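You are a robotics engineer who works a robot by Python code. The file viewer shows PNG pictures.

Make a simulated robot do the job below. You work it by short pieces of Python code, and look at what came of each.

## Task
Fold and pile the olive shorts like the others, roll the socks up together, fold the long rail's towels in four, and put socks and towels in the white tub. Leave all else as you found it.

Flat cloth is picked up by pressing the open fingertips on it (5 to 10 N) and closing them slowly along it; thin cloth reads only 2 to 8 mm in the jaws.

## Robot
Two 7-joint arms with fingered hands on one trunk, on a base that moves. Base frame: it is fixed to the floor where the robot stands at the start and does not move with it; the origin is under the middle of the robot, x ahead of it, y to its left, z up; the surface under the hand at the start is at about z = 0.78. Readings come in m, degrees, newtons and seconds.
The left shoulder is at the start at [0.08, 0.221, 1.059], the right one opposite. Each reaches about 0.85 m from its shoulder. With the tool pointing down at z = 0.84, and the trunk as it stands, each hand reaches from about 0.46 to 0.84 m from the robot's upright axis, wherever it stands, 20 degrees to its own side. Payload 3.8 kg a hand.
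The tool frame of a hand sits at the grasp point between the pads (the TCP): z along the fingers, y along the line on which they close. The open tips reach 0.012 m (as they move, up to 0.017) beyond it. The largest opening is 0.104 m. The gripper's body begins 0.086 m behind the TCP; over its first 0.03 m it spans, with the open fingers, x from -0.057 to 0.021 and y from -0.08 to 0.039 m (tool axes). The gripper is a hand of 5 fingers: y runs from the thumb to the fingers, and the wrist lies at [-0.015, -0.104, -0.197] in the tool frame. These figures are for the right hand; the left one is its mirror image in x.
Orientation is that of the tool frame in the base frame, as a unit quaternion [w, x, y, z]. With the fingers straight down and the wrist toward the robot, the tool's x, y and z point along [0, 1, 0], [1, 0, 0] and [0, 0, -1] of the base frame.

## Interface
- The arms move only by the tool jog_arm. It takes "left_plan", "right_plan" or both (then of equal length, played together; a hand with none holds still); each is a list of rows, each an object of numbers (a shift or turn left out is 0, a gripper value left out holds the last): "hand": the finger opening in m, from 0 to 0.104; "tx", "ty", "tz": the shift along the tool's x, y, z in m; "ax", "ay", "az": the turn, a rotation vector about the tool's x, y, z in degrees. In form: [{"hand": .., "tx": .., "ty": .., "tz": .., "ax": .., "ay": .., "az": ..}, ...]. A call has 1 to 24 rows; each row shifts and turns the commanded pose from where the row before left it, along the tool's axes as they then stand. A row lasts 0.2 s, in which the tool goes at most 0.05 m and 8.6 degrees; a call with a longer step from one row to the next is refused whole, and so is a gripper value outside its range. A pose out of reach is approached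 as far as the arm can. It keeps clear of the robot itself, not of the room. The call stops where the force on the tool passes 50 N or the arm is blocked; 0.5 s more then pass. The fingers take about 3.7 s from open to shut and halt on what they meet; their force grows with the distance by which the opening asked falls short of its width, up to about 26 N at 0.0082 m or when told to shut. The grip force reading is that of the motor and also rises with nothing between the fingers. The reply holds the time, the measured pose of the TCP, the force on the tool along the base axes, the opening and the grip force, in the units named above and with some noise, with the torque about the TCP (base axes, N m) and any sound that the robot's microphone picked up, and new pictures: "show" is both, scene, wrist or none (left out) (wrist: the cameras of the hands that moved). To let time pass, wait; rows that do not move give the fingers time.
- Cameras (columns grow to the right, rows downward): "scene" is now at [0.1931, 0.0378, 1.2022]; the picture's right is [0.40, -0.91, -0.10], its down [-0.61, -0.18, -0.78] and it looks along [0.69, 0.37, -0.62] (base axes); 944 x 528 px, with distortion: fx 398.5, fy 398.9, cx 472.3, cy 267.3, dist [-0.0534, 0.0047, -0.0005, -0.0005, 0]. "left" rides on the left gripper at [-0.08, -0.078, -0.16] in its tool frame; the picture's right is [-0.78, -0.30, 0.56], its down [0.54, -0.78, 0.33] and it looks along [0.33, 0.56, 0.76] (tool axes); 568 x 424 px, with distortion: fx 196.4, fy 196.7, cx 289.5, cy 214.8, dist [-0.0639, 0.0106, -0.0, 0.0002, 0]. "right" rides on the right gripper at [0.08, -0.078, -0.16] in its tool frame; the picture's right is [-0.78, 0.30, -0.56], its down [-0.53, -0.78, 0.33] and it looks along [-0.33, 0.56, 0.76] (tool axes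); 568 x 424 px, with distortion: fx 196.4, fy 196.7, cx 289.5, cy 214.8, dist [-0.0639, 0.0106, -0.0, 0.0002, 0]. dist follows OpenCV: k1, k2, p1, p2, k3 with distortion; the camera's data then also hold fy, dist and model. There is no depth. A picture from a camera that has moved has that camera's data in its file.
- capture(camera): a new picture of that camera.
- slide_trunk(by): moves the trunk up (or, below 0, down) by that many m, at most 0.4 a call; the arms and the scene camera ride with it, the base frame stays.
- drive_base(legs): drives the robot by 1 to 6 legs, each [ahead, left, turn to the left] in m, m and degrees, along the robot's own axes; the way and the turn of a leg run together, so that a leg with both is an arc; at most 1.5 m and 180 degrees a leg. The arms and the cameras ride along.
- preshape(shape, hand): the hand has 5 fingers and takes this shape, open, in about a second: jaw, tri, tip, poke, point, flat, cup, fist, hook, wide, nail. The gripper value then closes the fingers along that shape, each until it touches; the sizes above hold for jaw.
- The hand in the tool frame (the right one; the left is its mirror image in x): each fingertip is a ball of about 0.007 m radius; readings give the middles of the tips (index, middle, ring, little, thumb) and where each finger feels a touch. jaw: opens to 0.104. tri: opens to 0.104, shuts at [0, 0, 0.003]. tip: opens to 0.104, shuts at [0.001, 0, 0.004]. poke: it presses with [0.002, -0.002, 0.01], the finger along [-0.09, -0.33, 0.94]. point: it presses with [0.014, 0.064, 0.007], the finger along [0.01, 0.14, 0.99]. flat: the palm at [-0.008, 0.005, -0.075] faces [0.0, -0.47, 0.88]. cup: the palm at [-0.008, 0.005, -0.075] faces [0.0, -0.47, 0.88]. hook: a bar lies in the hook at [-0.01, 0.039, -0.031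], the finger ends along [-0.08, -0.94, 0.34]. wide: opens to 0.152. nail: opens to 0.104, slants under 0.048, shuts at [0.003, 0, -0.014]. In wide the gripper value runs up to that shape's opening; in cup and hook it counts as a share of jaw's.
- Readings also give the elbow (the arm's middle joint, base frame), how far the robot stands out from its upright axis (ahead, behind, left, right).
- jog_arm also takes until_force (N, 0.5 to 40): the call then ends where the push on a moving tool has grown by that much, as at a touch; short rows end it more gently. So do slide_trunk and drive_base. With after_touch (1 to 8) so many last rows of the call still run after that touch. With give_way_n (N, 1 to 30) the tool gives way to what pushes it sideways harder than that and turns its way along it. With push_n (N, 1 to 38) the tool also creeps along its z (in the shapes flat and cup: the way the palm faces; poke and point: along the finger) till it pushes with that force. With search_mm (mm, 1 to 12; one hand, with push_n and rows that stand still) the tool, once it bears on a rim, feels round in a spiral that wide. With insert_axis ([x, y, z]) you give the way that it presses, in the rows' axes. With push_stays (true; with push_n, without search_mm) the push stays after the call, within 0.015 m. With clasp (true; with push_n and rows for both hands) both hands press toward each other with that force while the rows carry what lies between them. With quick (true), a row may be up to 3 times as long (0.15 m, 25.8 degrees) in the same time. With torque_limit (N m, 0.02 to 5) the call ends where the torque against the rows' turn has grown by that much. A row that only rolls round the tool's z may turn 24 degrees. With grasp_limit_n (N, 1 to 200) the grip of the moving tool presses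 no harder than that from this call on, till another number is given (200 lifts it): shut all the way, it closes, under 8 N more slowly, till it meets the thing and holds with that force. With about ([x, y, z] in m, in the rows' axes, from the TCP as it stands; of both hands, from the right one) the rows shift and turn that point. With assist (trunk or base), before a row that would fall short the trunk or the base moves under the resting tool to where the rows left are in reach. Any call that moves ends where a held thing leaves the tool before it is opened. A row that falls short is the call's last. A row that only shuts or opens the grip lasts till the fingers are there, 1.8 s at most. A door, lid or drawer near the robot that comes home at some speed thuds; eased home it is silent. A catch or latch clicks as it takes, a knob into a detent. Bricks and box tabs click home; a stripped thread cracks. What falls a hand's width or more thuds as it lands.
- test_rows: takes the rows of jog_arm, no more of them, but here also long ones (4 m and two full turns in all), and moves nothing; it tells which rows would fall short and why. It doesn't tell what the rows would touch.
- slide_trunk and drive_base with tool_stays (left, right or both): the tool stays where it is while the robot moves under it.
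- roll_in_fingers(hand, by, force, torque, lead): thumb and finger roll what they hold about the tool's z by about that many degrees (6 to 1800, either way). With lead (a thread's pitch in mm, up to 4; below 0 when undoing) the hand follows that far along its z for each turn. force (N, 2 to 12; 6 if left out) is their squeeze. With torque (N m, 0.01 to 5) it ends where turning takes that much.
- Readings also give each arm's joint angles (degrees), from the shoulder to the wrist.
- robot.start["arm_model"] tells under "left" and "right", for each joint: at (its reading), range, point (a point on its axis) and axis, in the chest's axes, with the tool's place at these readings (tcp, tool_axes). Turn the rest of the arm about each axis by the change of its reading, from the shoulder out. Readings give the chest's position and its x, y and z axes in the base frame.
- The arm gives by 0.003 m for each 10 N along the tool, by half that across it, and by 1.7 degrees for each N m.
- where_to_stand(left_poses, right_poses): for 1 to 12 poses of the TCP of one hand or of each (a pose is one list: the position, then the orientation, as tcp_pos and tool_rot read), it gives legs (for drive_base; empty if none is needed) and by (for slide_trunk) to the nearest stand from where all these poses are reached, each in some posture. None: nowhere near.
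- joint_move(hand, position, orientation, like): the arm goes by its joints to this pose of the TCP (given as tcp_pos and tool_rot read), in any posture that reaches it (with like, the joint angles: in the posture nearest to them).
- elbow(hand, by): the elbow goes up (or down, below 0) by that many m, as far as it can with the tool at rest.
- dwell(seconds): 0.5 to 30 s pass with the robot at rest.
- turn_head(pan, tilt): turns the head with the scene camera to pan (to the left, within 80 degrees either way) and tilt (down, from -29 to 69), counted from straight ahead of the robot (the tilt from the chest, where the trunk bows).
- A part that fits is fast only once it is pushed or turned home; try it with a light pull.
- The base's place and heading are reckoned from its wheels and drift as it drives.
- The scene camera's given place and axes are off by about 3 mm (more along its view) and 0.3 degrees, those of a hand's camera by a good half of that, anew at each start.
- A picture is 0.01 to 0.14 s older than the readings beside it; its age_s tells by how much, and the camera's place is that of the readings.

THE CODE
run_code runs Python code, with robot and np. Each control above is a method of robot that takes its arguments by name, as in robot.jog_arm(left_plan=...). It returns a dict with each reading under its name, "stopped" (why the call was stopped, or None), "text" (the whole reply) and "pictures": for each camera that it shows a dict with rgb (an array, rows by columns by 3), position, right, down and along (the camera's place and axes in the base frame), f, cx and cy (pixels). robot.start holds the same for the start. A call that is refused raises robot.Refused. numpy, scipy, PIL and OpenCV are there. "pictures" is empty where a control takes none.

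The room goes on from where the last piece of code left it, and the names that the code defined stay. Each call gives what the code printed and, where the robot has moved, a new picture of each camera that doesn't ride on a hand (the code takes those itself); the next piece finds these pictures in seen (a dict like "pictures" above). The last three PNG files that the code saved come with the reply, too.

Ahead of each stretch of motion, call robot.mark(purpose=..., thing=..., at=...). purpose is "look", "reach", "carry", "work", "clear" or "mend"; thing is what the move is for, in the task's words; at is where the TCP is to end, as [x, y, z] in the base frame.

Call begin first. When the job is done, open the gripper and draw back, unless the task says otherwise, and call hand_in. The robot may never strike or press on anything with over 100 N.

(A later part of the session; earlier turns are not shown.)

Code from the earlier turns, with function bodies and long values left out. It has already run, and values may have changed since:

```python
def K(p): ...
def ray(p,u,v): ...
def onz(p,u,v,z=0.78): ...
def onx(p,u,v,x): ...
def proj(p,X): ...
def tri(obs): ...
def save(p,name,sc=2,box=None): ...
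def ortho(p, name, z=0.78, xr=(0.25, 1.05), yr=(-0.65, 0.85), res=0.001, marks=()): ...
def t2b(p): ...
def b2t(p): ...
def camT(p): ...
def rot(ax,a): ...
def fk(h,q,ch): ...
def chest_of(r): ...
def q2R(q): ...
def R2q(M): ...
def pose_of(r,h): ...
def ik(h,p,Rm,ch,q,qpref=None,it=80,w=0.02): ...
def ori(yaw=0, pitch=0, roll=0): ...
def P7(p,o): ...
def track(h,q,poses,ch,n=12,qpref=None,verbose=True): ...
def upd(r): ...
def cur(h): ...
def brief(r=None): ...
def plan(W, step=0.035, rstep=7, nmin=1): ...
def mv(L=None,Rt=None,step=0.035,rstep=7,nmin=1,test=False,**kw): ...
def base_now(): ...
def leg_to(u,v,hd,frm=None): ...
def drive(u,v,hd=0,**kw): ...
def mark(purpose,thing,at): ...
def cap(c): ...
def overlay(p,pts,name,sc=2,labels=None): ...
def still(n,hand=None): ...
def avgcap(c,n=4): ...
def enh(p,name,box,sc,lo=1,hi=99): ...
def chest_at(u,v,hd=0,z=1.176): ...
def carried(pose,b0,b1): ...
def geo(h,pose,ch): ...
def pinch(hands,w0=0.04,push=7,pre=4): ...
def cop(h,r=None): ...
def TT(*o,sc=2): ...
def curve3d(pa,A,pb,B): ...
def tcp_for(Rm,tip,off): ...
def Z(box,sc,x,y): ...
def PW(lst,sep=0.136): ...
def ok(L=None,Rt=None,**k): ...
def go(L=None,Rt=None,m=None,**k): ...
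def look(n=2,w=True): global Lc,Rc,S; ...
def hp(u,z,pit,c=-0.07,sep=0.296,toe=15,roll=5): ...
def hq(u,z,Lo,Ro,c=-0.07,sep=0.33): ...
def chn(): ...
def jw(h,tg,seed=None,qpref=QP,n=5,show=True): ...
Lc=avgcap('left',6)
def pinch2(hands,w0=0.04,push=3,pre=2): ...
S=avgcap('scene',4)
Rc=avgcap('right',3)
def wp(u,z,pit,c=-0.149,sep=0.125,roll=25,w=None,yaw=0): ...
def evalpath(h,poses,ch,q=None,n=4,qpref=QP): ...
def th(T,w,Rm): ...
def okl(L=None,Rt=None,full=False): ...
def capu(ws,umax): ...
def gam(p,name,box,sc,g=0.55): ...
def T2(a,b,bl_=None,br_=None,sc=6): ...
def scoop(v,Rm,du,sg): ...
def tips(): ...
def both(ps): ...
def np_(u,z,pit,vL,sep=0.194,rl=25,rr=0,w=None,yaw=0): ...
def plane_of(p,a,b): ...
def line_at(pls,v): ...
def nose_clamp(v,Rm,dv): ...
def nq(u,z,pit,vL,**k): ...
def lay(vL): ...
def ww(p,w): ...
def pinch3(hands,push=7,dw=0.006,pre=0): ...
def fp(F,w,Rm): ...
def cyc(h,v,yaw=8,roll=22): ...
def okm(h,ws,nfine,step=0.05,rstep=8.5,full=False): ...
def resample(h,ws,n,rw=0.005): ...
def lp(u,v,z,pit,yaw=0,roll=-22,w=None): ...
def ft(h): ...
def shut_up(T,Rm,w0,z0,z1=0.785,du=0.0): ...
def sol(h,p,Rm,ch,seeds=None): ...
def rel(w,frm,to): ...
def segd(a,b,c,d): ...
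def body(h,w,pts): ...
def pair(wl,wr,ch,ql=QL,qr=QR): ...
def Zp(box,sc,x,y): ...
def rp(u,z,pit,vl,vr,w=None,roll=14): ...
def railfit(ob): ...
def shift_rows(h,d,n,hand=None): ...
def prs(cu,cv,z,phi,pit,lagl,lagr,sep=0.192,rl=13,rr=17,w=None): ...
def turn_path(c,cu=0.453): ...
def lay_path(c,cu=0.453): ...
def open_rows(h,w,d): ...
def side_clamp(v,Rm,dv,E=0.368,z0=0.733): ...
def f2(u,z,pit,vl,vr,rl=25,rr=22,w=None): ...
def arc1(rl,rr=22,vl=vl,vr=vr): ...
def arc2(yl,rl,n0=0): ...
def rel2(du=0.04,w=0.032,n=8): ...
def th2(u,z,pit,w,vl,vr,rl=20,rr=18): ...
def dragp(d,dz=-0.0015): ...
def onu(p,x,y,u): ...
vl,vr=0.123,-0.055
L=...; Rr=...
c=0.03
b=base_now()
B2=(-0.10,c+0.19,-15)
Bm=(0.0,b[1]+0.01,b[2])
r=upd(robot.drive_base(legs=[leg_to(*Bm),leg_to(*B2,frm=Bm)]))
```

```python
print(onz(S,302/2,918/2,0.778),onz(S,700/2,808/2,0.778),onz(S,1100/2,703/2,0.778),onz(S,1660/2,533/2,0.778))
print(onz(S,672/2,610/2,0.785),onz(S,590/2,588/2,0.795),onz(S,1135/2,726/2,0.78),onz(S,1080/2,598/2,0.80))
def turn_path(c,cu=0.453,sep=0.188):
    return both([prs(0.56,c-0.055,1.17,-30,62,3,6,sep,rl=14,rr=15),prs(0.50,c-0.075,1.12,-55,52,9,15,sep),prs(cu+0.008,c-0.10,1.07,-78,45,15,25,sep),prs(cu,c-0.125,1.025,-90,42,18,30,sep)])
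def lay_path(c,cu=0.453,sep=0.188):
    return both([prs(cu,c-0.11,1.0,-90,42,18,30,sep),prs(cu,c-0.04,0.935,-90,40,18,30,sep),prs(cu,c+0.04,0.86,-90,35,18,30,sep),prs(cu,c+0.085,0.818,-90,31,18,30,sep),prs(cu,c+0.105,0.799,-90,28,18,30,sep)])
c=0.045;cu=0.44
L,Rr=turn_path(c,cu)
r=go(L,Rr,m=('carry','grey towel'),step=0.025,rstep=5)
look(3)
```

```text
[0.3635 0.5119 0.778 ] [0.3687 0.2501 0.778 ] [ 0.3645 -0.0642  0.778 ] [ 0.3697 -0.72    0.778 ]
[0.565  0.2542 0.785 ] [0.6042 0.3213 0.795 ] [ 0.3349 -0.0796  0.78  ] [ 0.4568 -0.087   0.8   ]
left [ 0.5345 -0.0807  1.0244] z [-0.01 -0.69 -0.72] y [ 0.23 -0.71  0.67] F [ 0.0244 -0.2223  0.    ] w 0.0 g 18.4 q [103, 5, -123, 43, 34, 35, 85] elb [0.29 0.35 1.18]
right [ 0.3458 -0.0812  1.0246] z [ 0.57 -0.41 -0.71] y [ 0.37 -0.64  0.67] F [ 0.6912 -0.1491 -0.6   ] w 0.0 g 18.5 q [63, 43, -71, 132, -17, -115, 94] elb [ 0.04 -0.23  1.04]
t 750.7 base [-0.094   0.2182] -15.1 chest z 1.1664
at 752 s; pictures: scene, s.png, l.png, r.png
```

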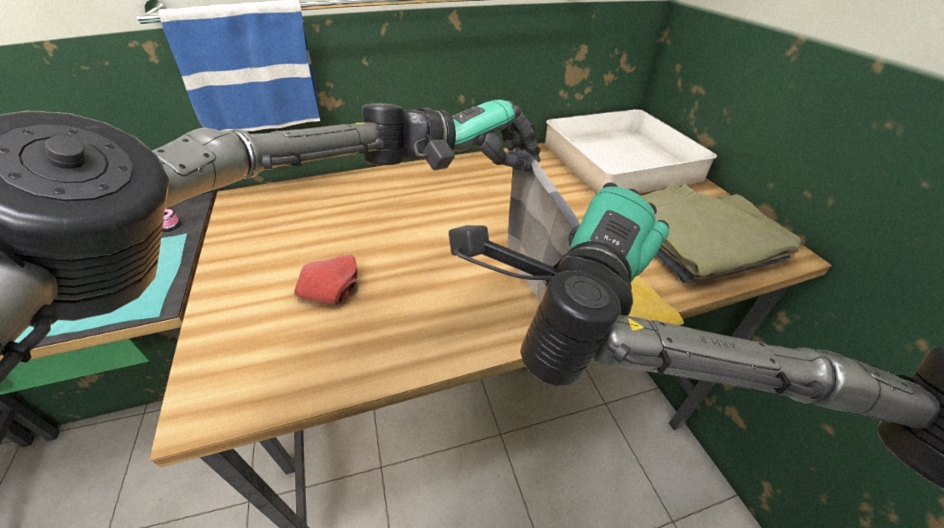

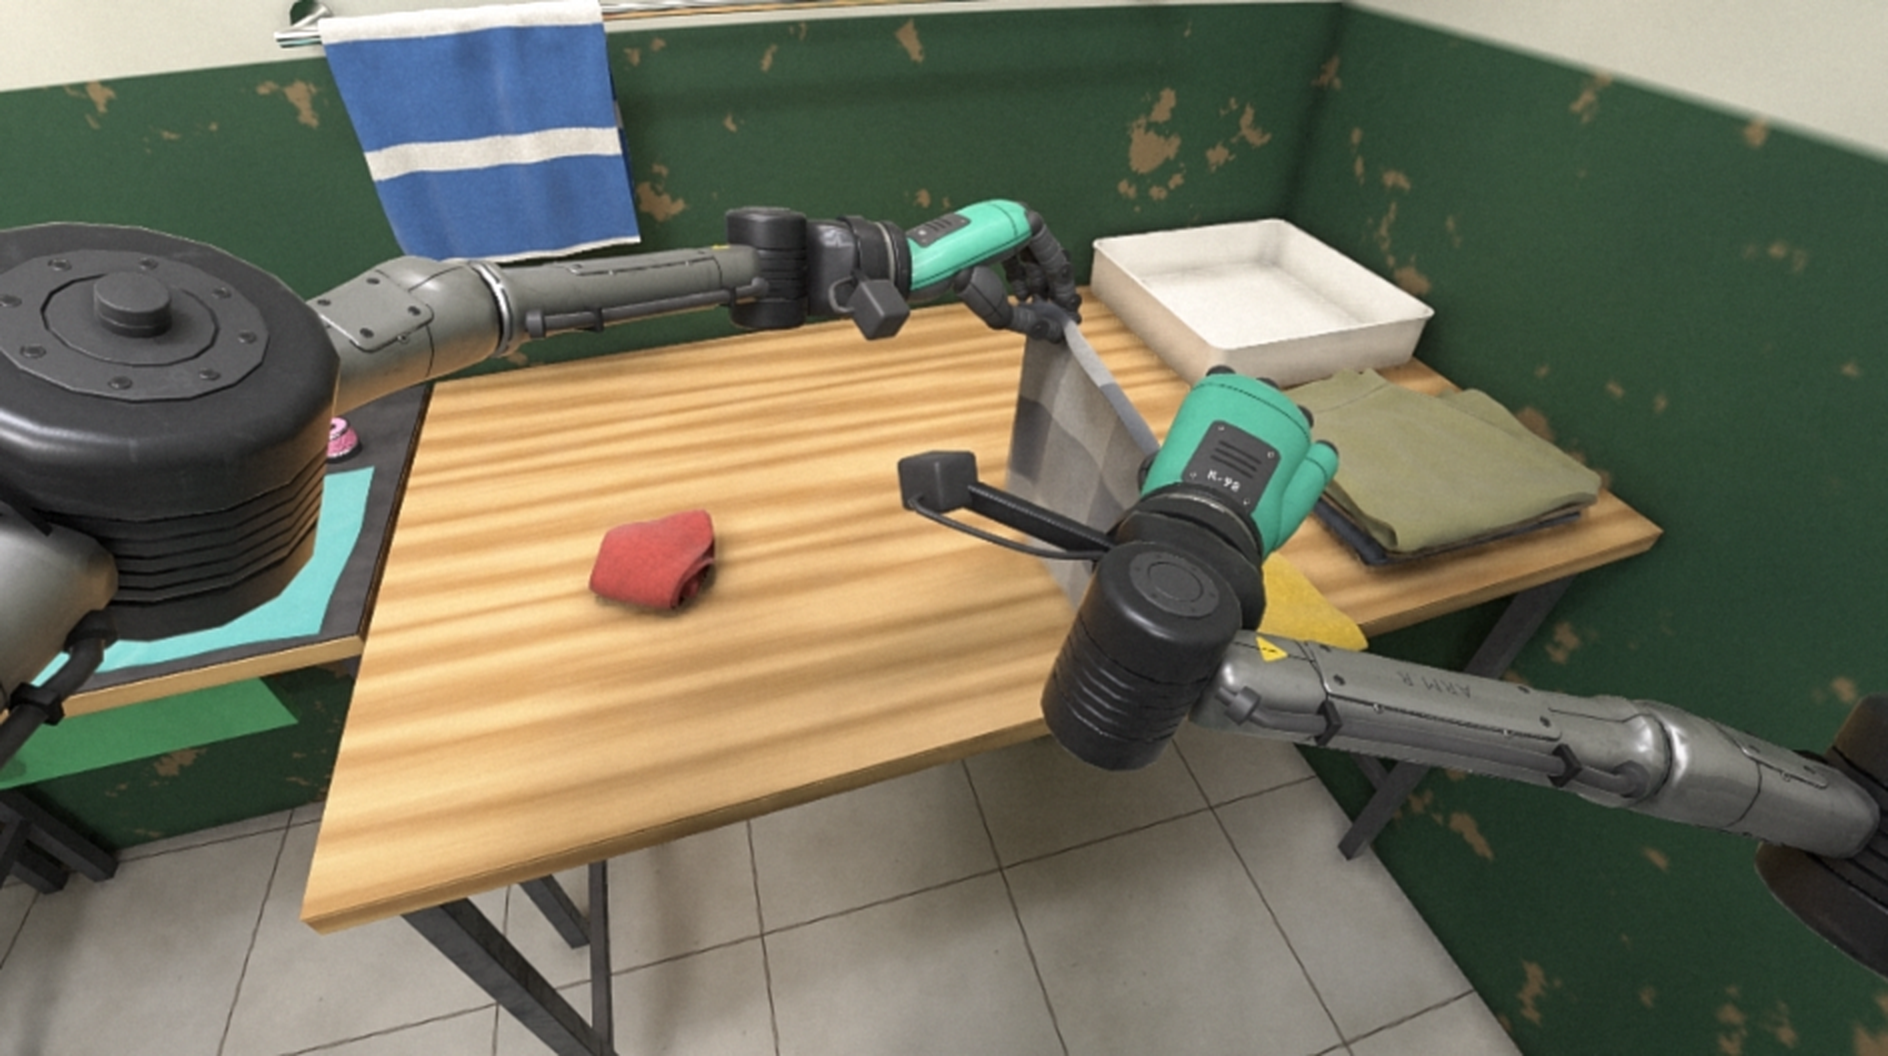

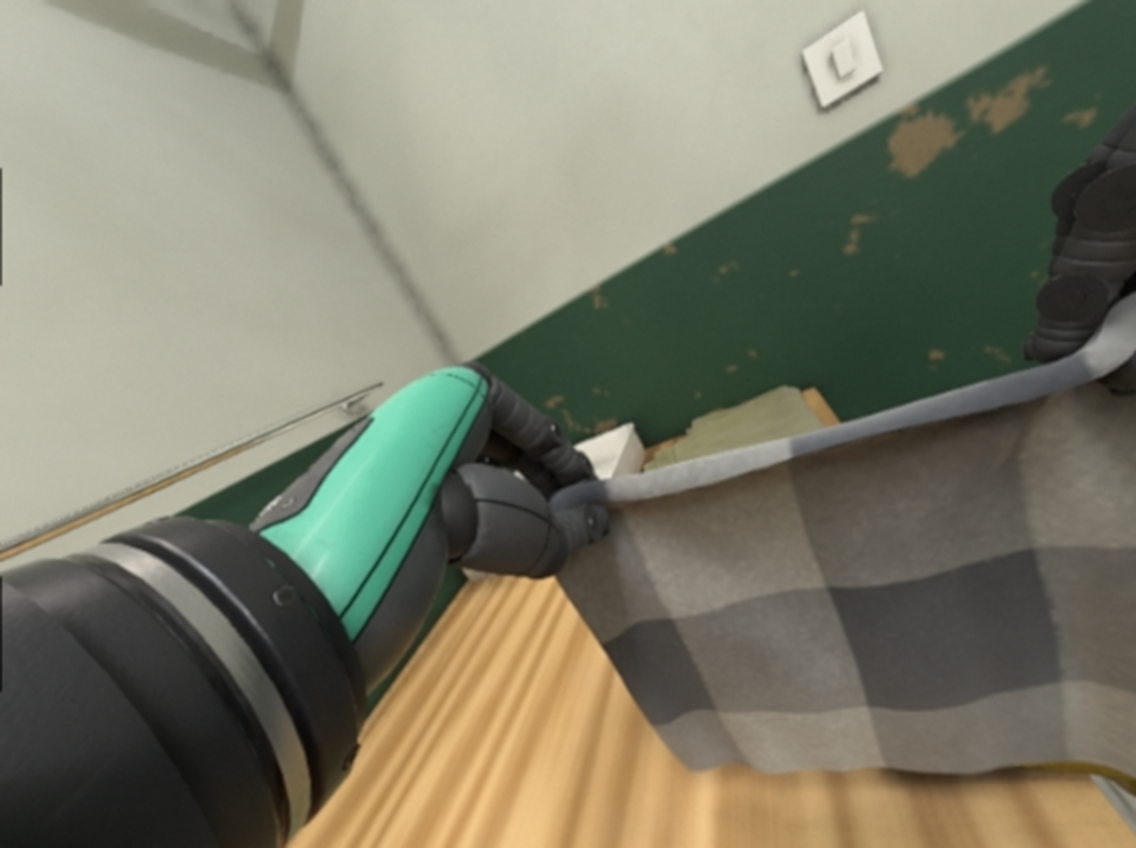

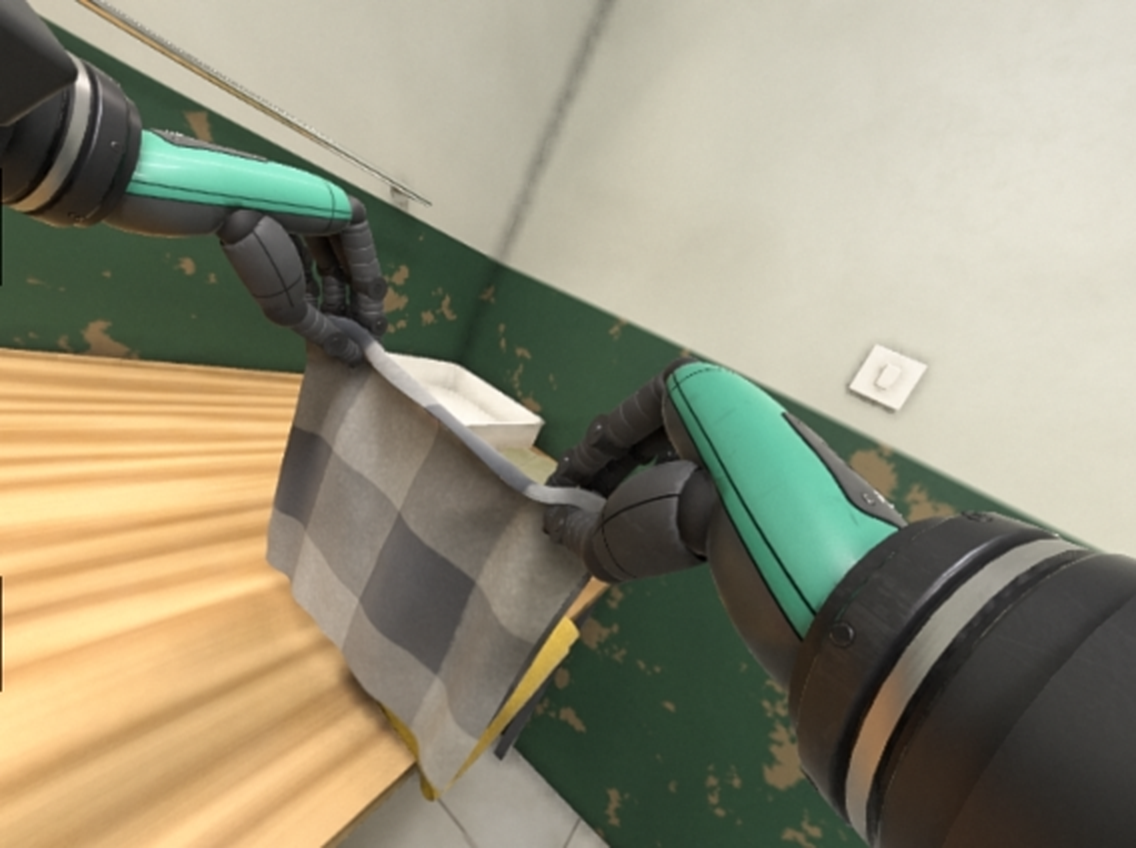

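```python
TT((Lc,692,770),(Rc,268,562),(S,1005,500))
TT((Lc,885,765),(Rc,342,648))
d=ray(Rc,440/2,795/2);o=np.array(Rc['position'])
for z in (0.83,0.82,0.81): print(o+d*(z-o[2])/d[2])
gam(Rc,'a.png',(120,220,330,424),6,0.8)
```

```text
[ 0.5557 -0.0617  0.8316] [[2.2, 3.8], [-3.6, -5.4], [4.1, 2.8]]
   [ 0.4533 -0.0793  0.814 ] [[0.1, 0.3], [0.1, -0.1]]
[ 0.3271 -0.0634  0.83  ]
[ 0.3286 -0.0689  0.82  ]
[ 0.3302 -0.0743  0.81  ]
at 752 s; pictures: a.png
```

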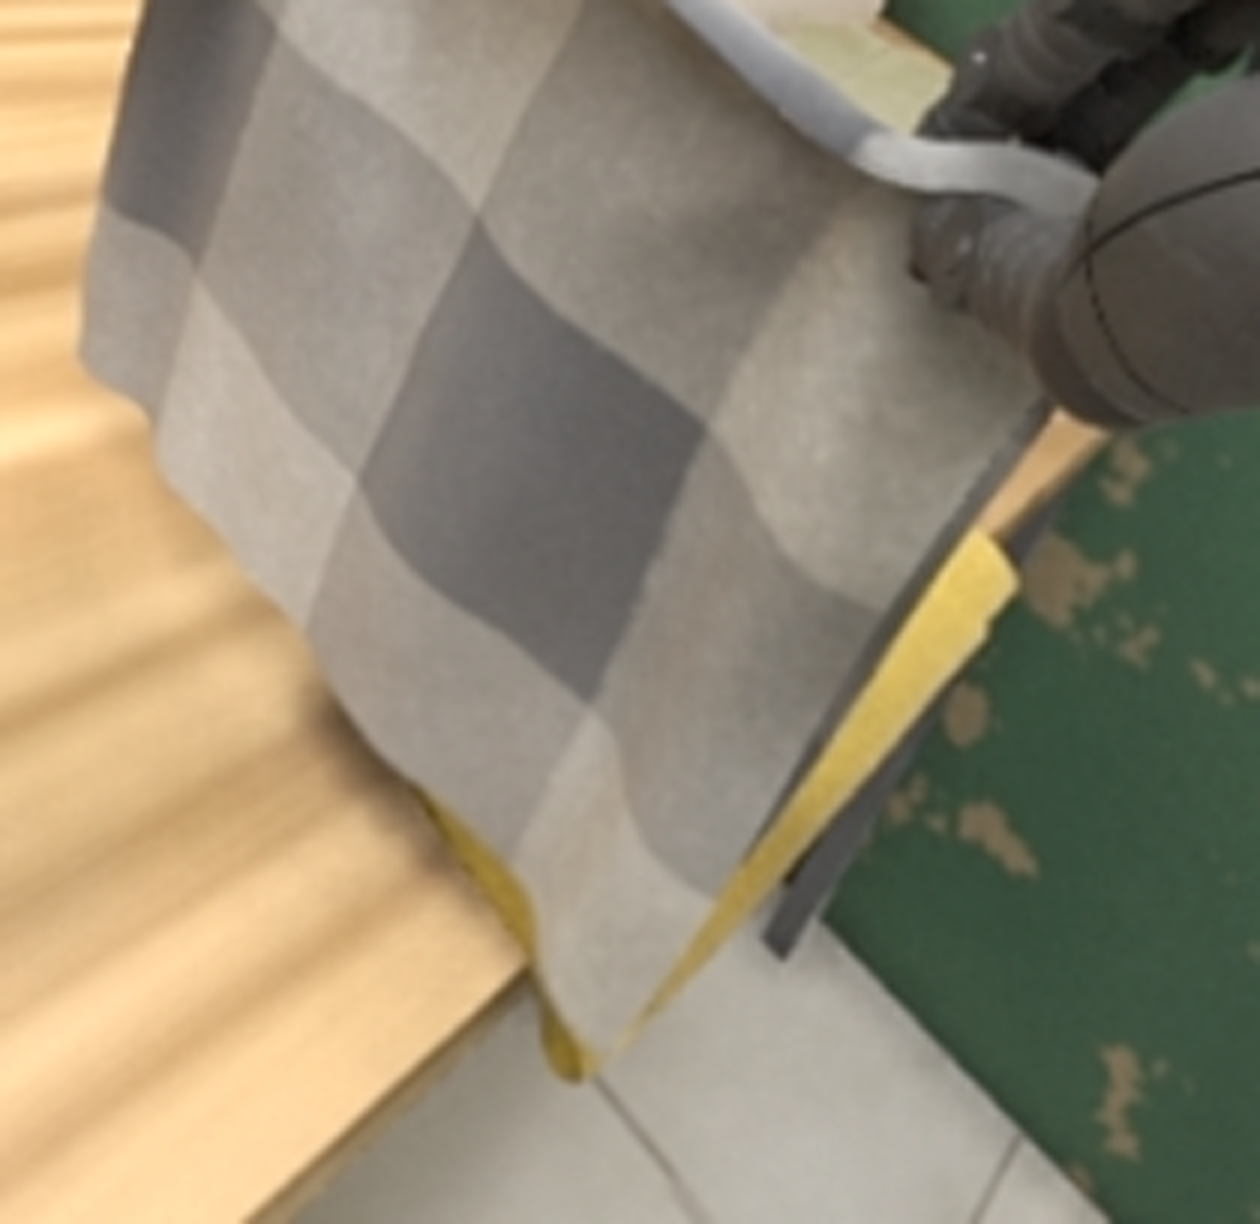

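```python
c=0.052
L,Rr=lay_path(c,cu)
r=go(L,Rr,m=('work','grey towel, first fold'),step=0.02)
look(3)
```

```text
left [0.5338 0.1577 0.7993] z [-0.07 -0.51 -0.86] y [ 0.28 -0.84  0.47] F [ 0.1773 -0.3854  0.3   ] w 0.0 g 18.2 q [88, 29, -126, 51, 22, 45, 75] elb [0.29 0.47 1.1 ]
right [0.3464 0.1567 0.7982] z [ 0.48 -0.24 -0.84] y [ 0.44 -0.76  0.47] F [ 0.212  -0.2917 -0.1   ] w 0.0 g 18.0 q [30, -2, -74, 89, -46, -107, 106] elb [ 0.02 -0.    0.9 ]
t 757.0 base [-0.0941  0.2181] -15.1 chest z 1.1666
at 757 s; pictures: scene, s.png, l.png, r.png
```

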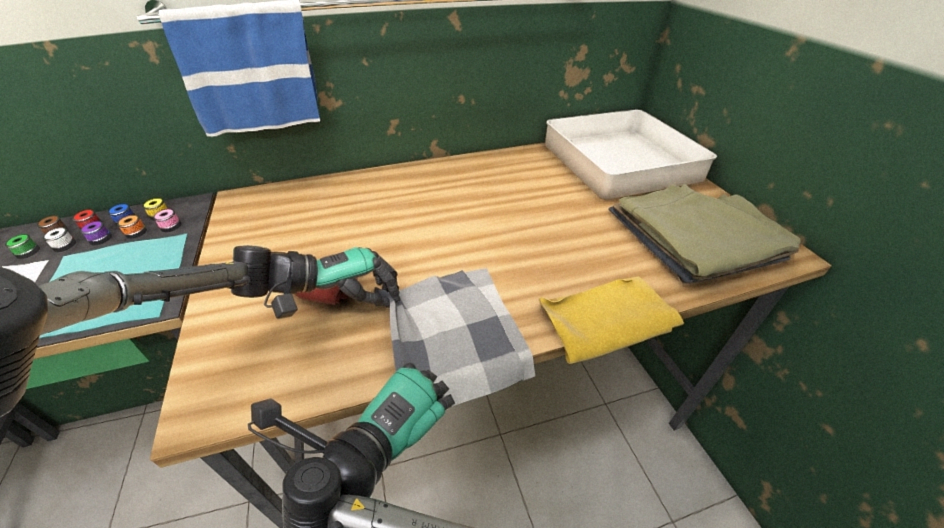

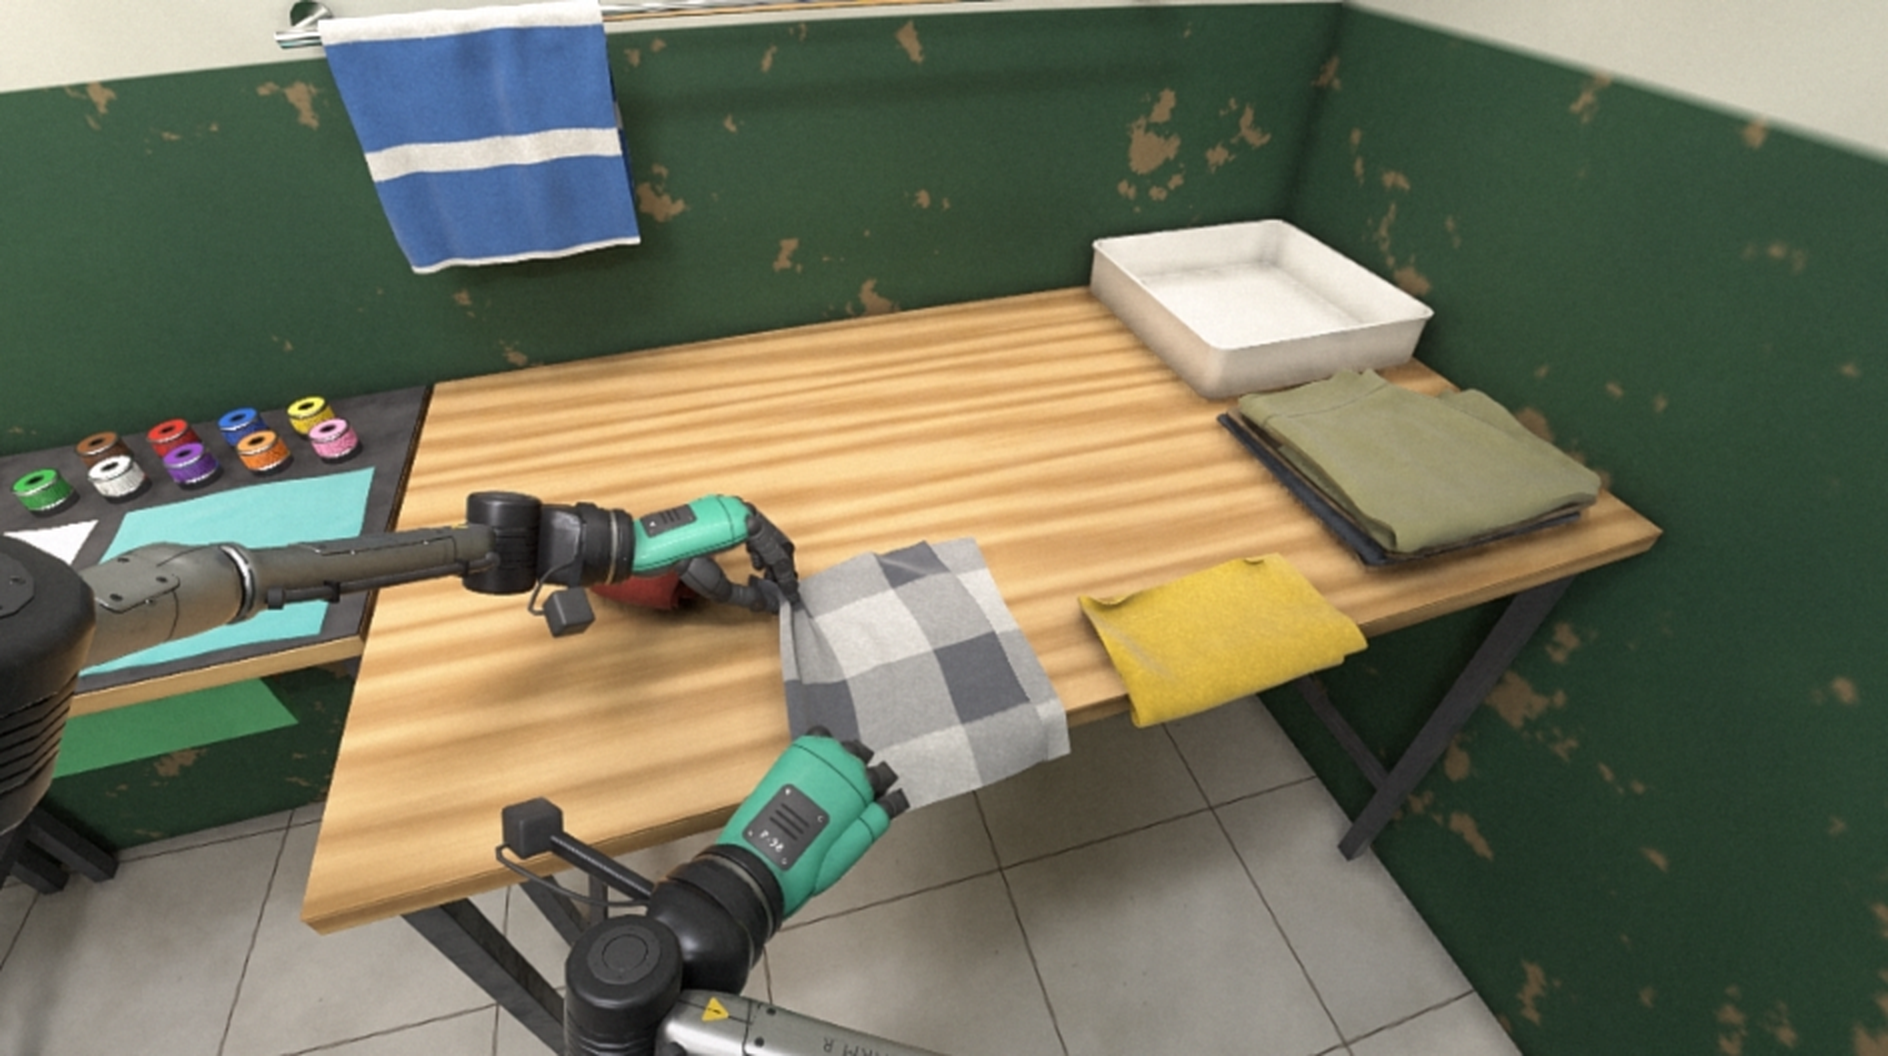

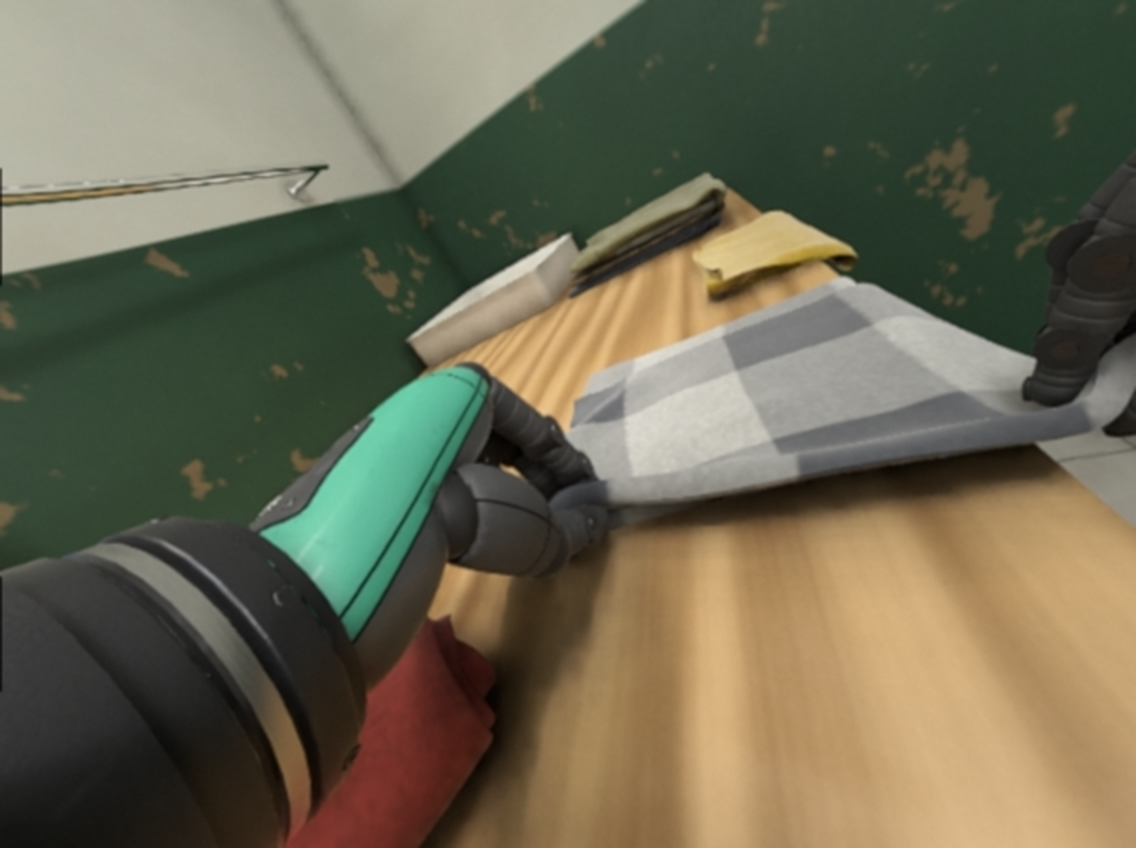

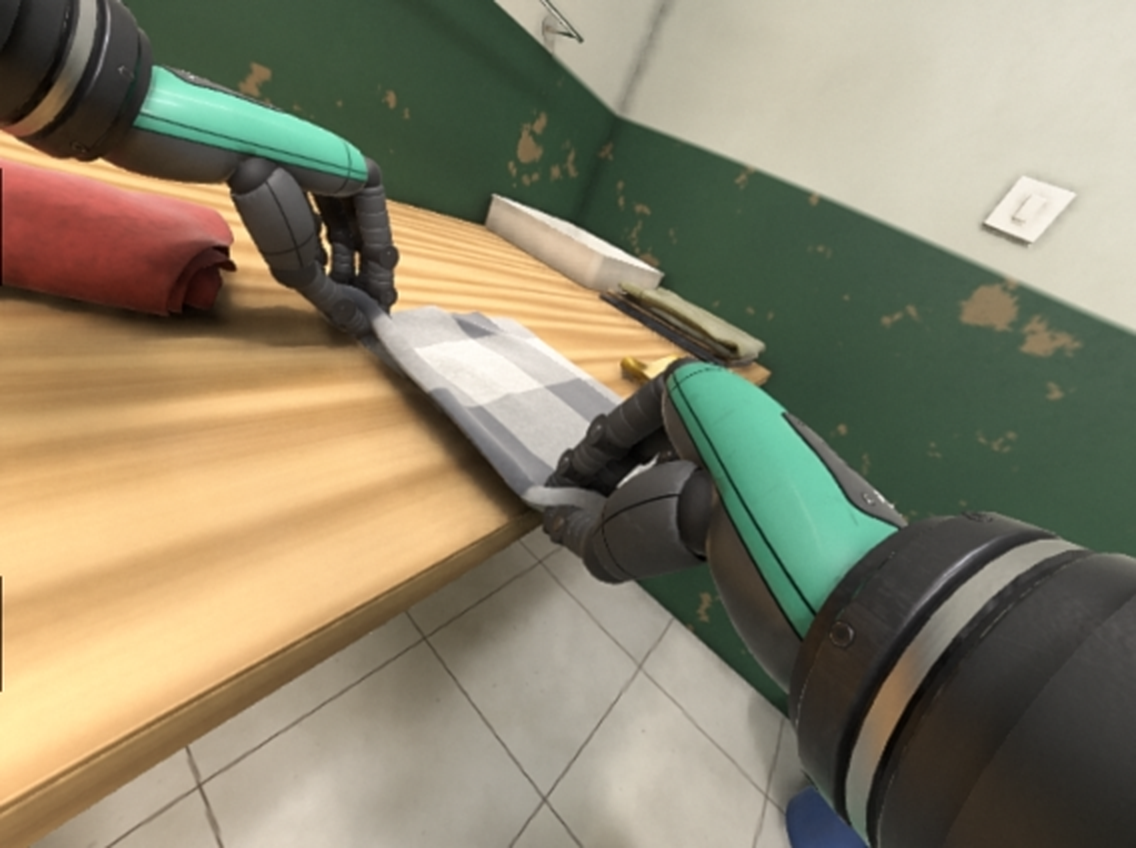

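```python
gam(S,'a.png',(370,250,560,420),7,1.0)
ortho(S,'b.png',0.782,(0.28,0.66),(-0.12,0.30),0.0004)
TT((Rc,168,315),(Lc,493,735));TT((Rc,236,268),(Lc,448,618))
print(ft('left'))
```

```text
[0.5644 0.2524 0.7821] [[2.1, -0.2], [-0.7, 2.8]]
   [0.5943 0.2139 0.8001] [[0.7, -0.2], [-0.1, 0.9]]
[[0.5303 0.1501 0.7988]
 [0.5449 0.1555 0.7945]
 [0.5597 0.1649 0.7937]
 [0.5755 0.1705 0.8032]
 [0.5309 0.1628 0.7927]]
at 757 s; pictures: a.png, b.png
```

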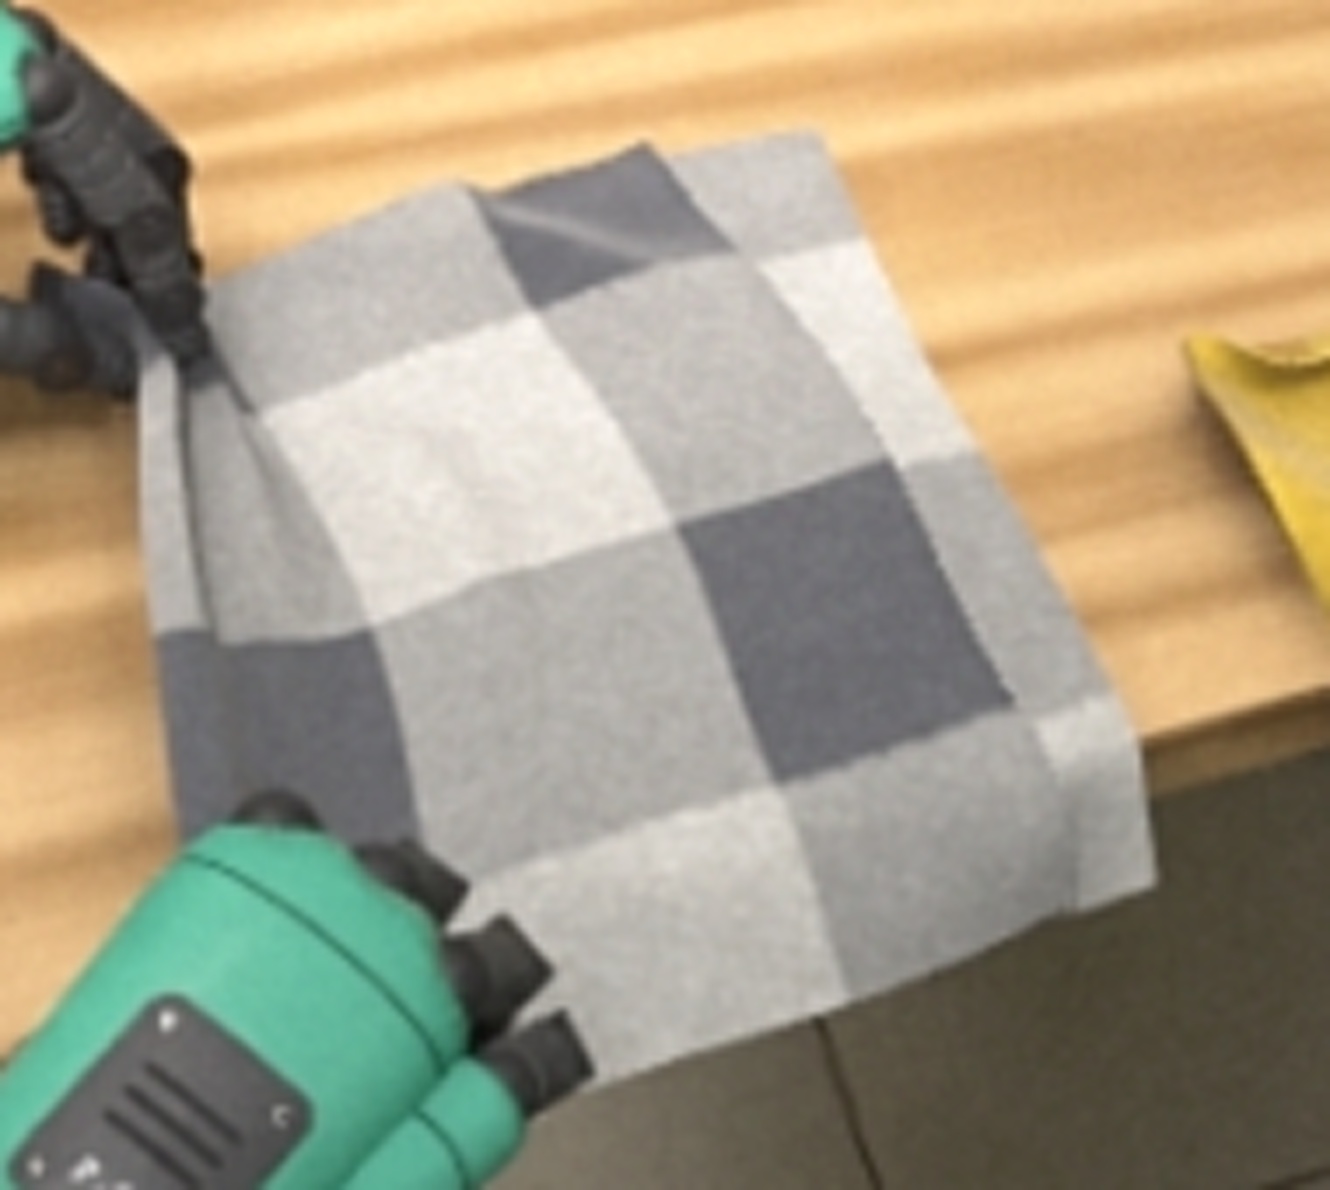

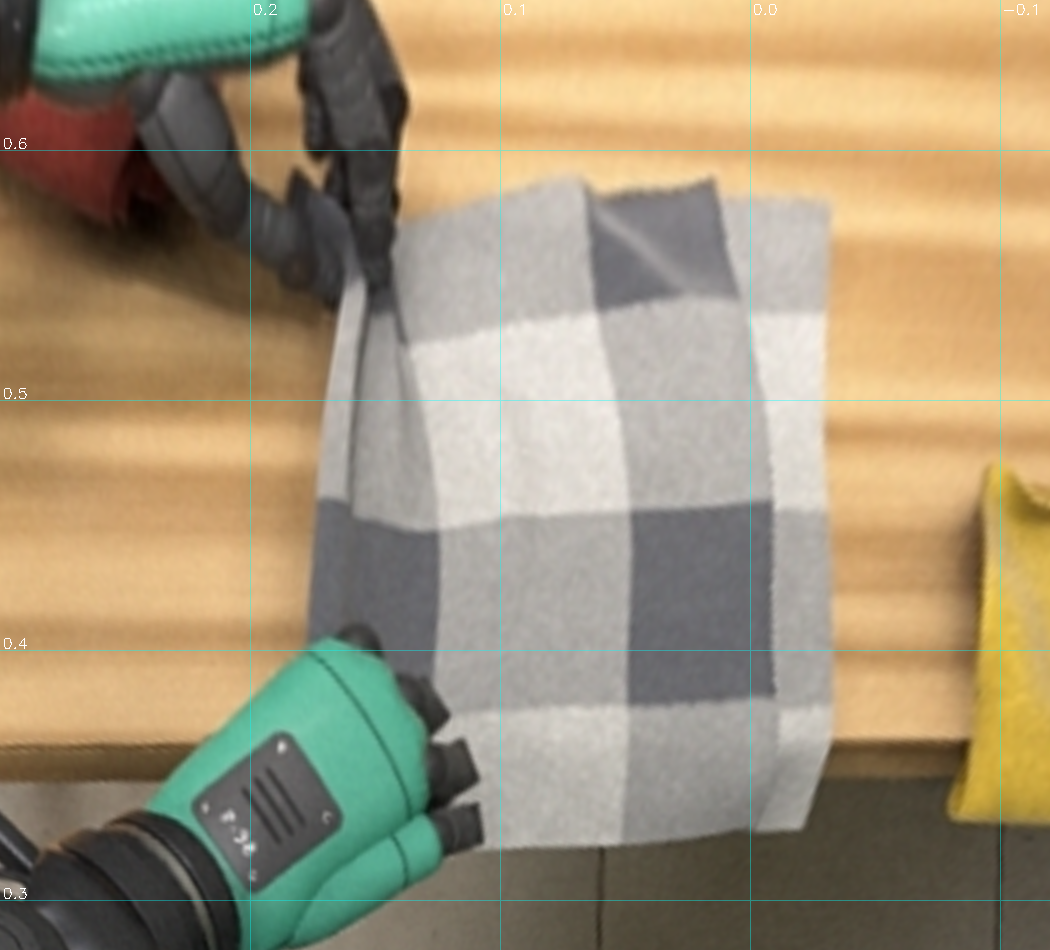

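```python
mark('clear','grey towel',(0.52,0.195,0.83))
r=upd(robot.jog_arm(left_plan=open_rows('left',0.022,(0,0.003,0.005)),right_plan=open_rows('right',0.022,(0,0.003,0.004))))
pl,Rl=cur('left');pr,Rq=cur('right')
L=[(pl+np.array([-0.008,0.022,0.003]),Rl),(pl+np.array([-0.016,0.036,0.012]),Rl),(pl+np.array([-0.03,0.04,0.05]),Rl)]
Rr=[(pr+np.array([0,0.025,0.002]),Rq),(pr+np.array([-0.002,0.044,0.008]),Rq),(pr+np.array([-0.01,0.05,0.045]),Rq)]
r=go(L,Rr,step=0.012)
look(3)
```

```text
left [0.5026 0.1999 0.8541] z [-0.07 -0.51 -0.86] y [ 0.28 -0.84  0.47] F [ 0.9726 -0.2531 -0.1   ] w 0.0227 g 0.1 q [98, 45, -126, 74, 15, 39, 78] elb [0.27 0.54 1.15]
right [0.3357 0.2101 0.8478] z [ 0.48 -0.24 -0.84] y [ 0.44 -0.76  0.47] F [-0.4445 -0.0488 -0.1   ] w 0.0216 g 0.0 q [35, -10, -77, 88, -45, -115, 103] elb [0.05 0.03 0.92]
t 760.5 base [-0.0941  0.2181] -15.1 chest z 1.1668
at 761 s; pictures: scene, s.png, l.png, r.png
```

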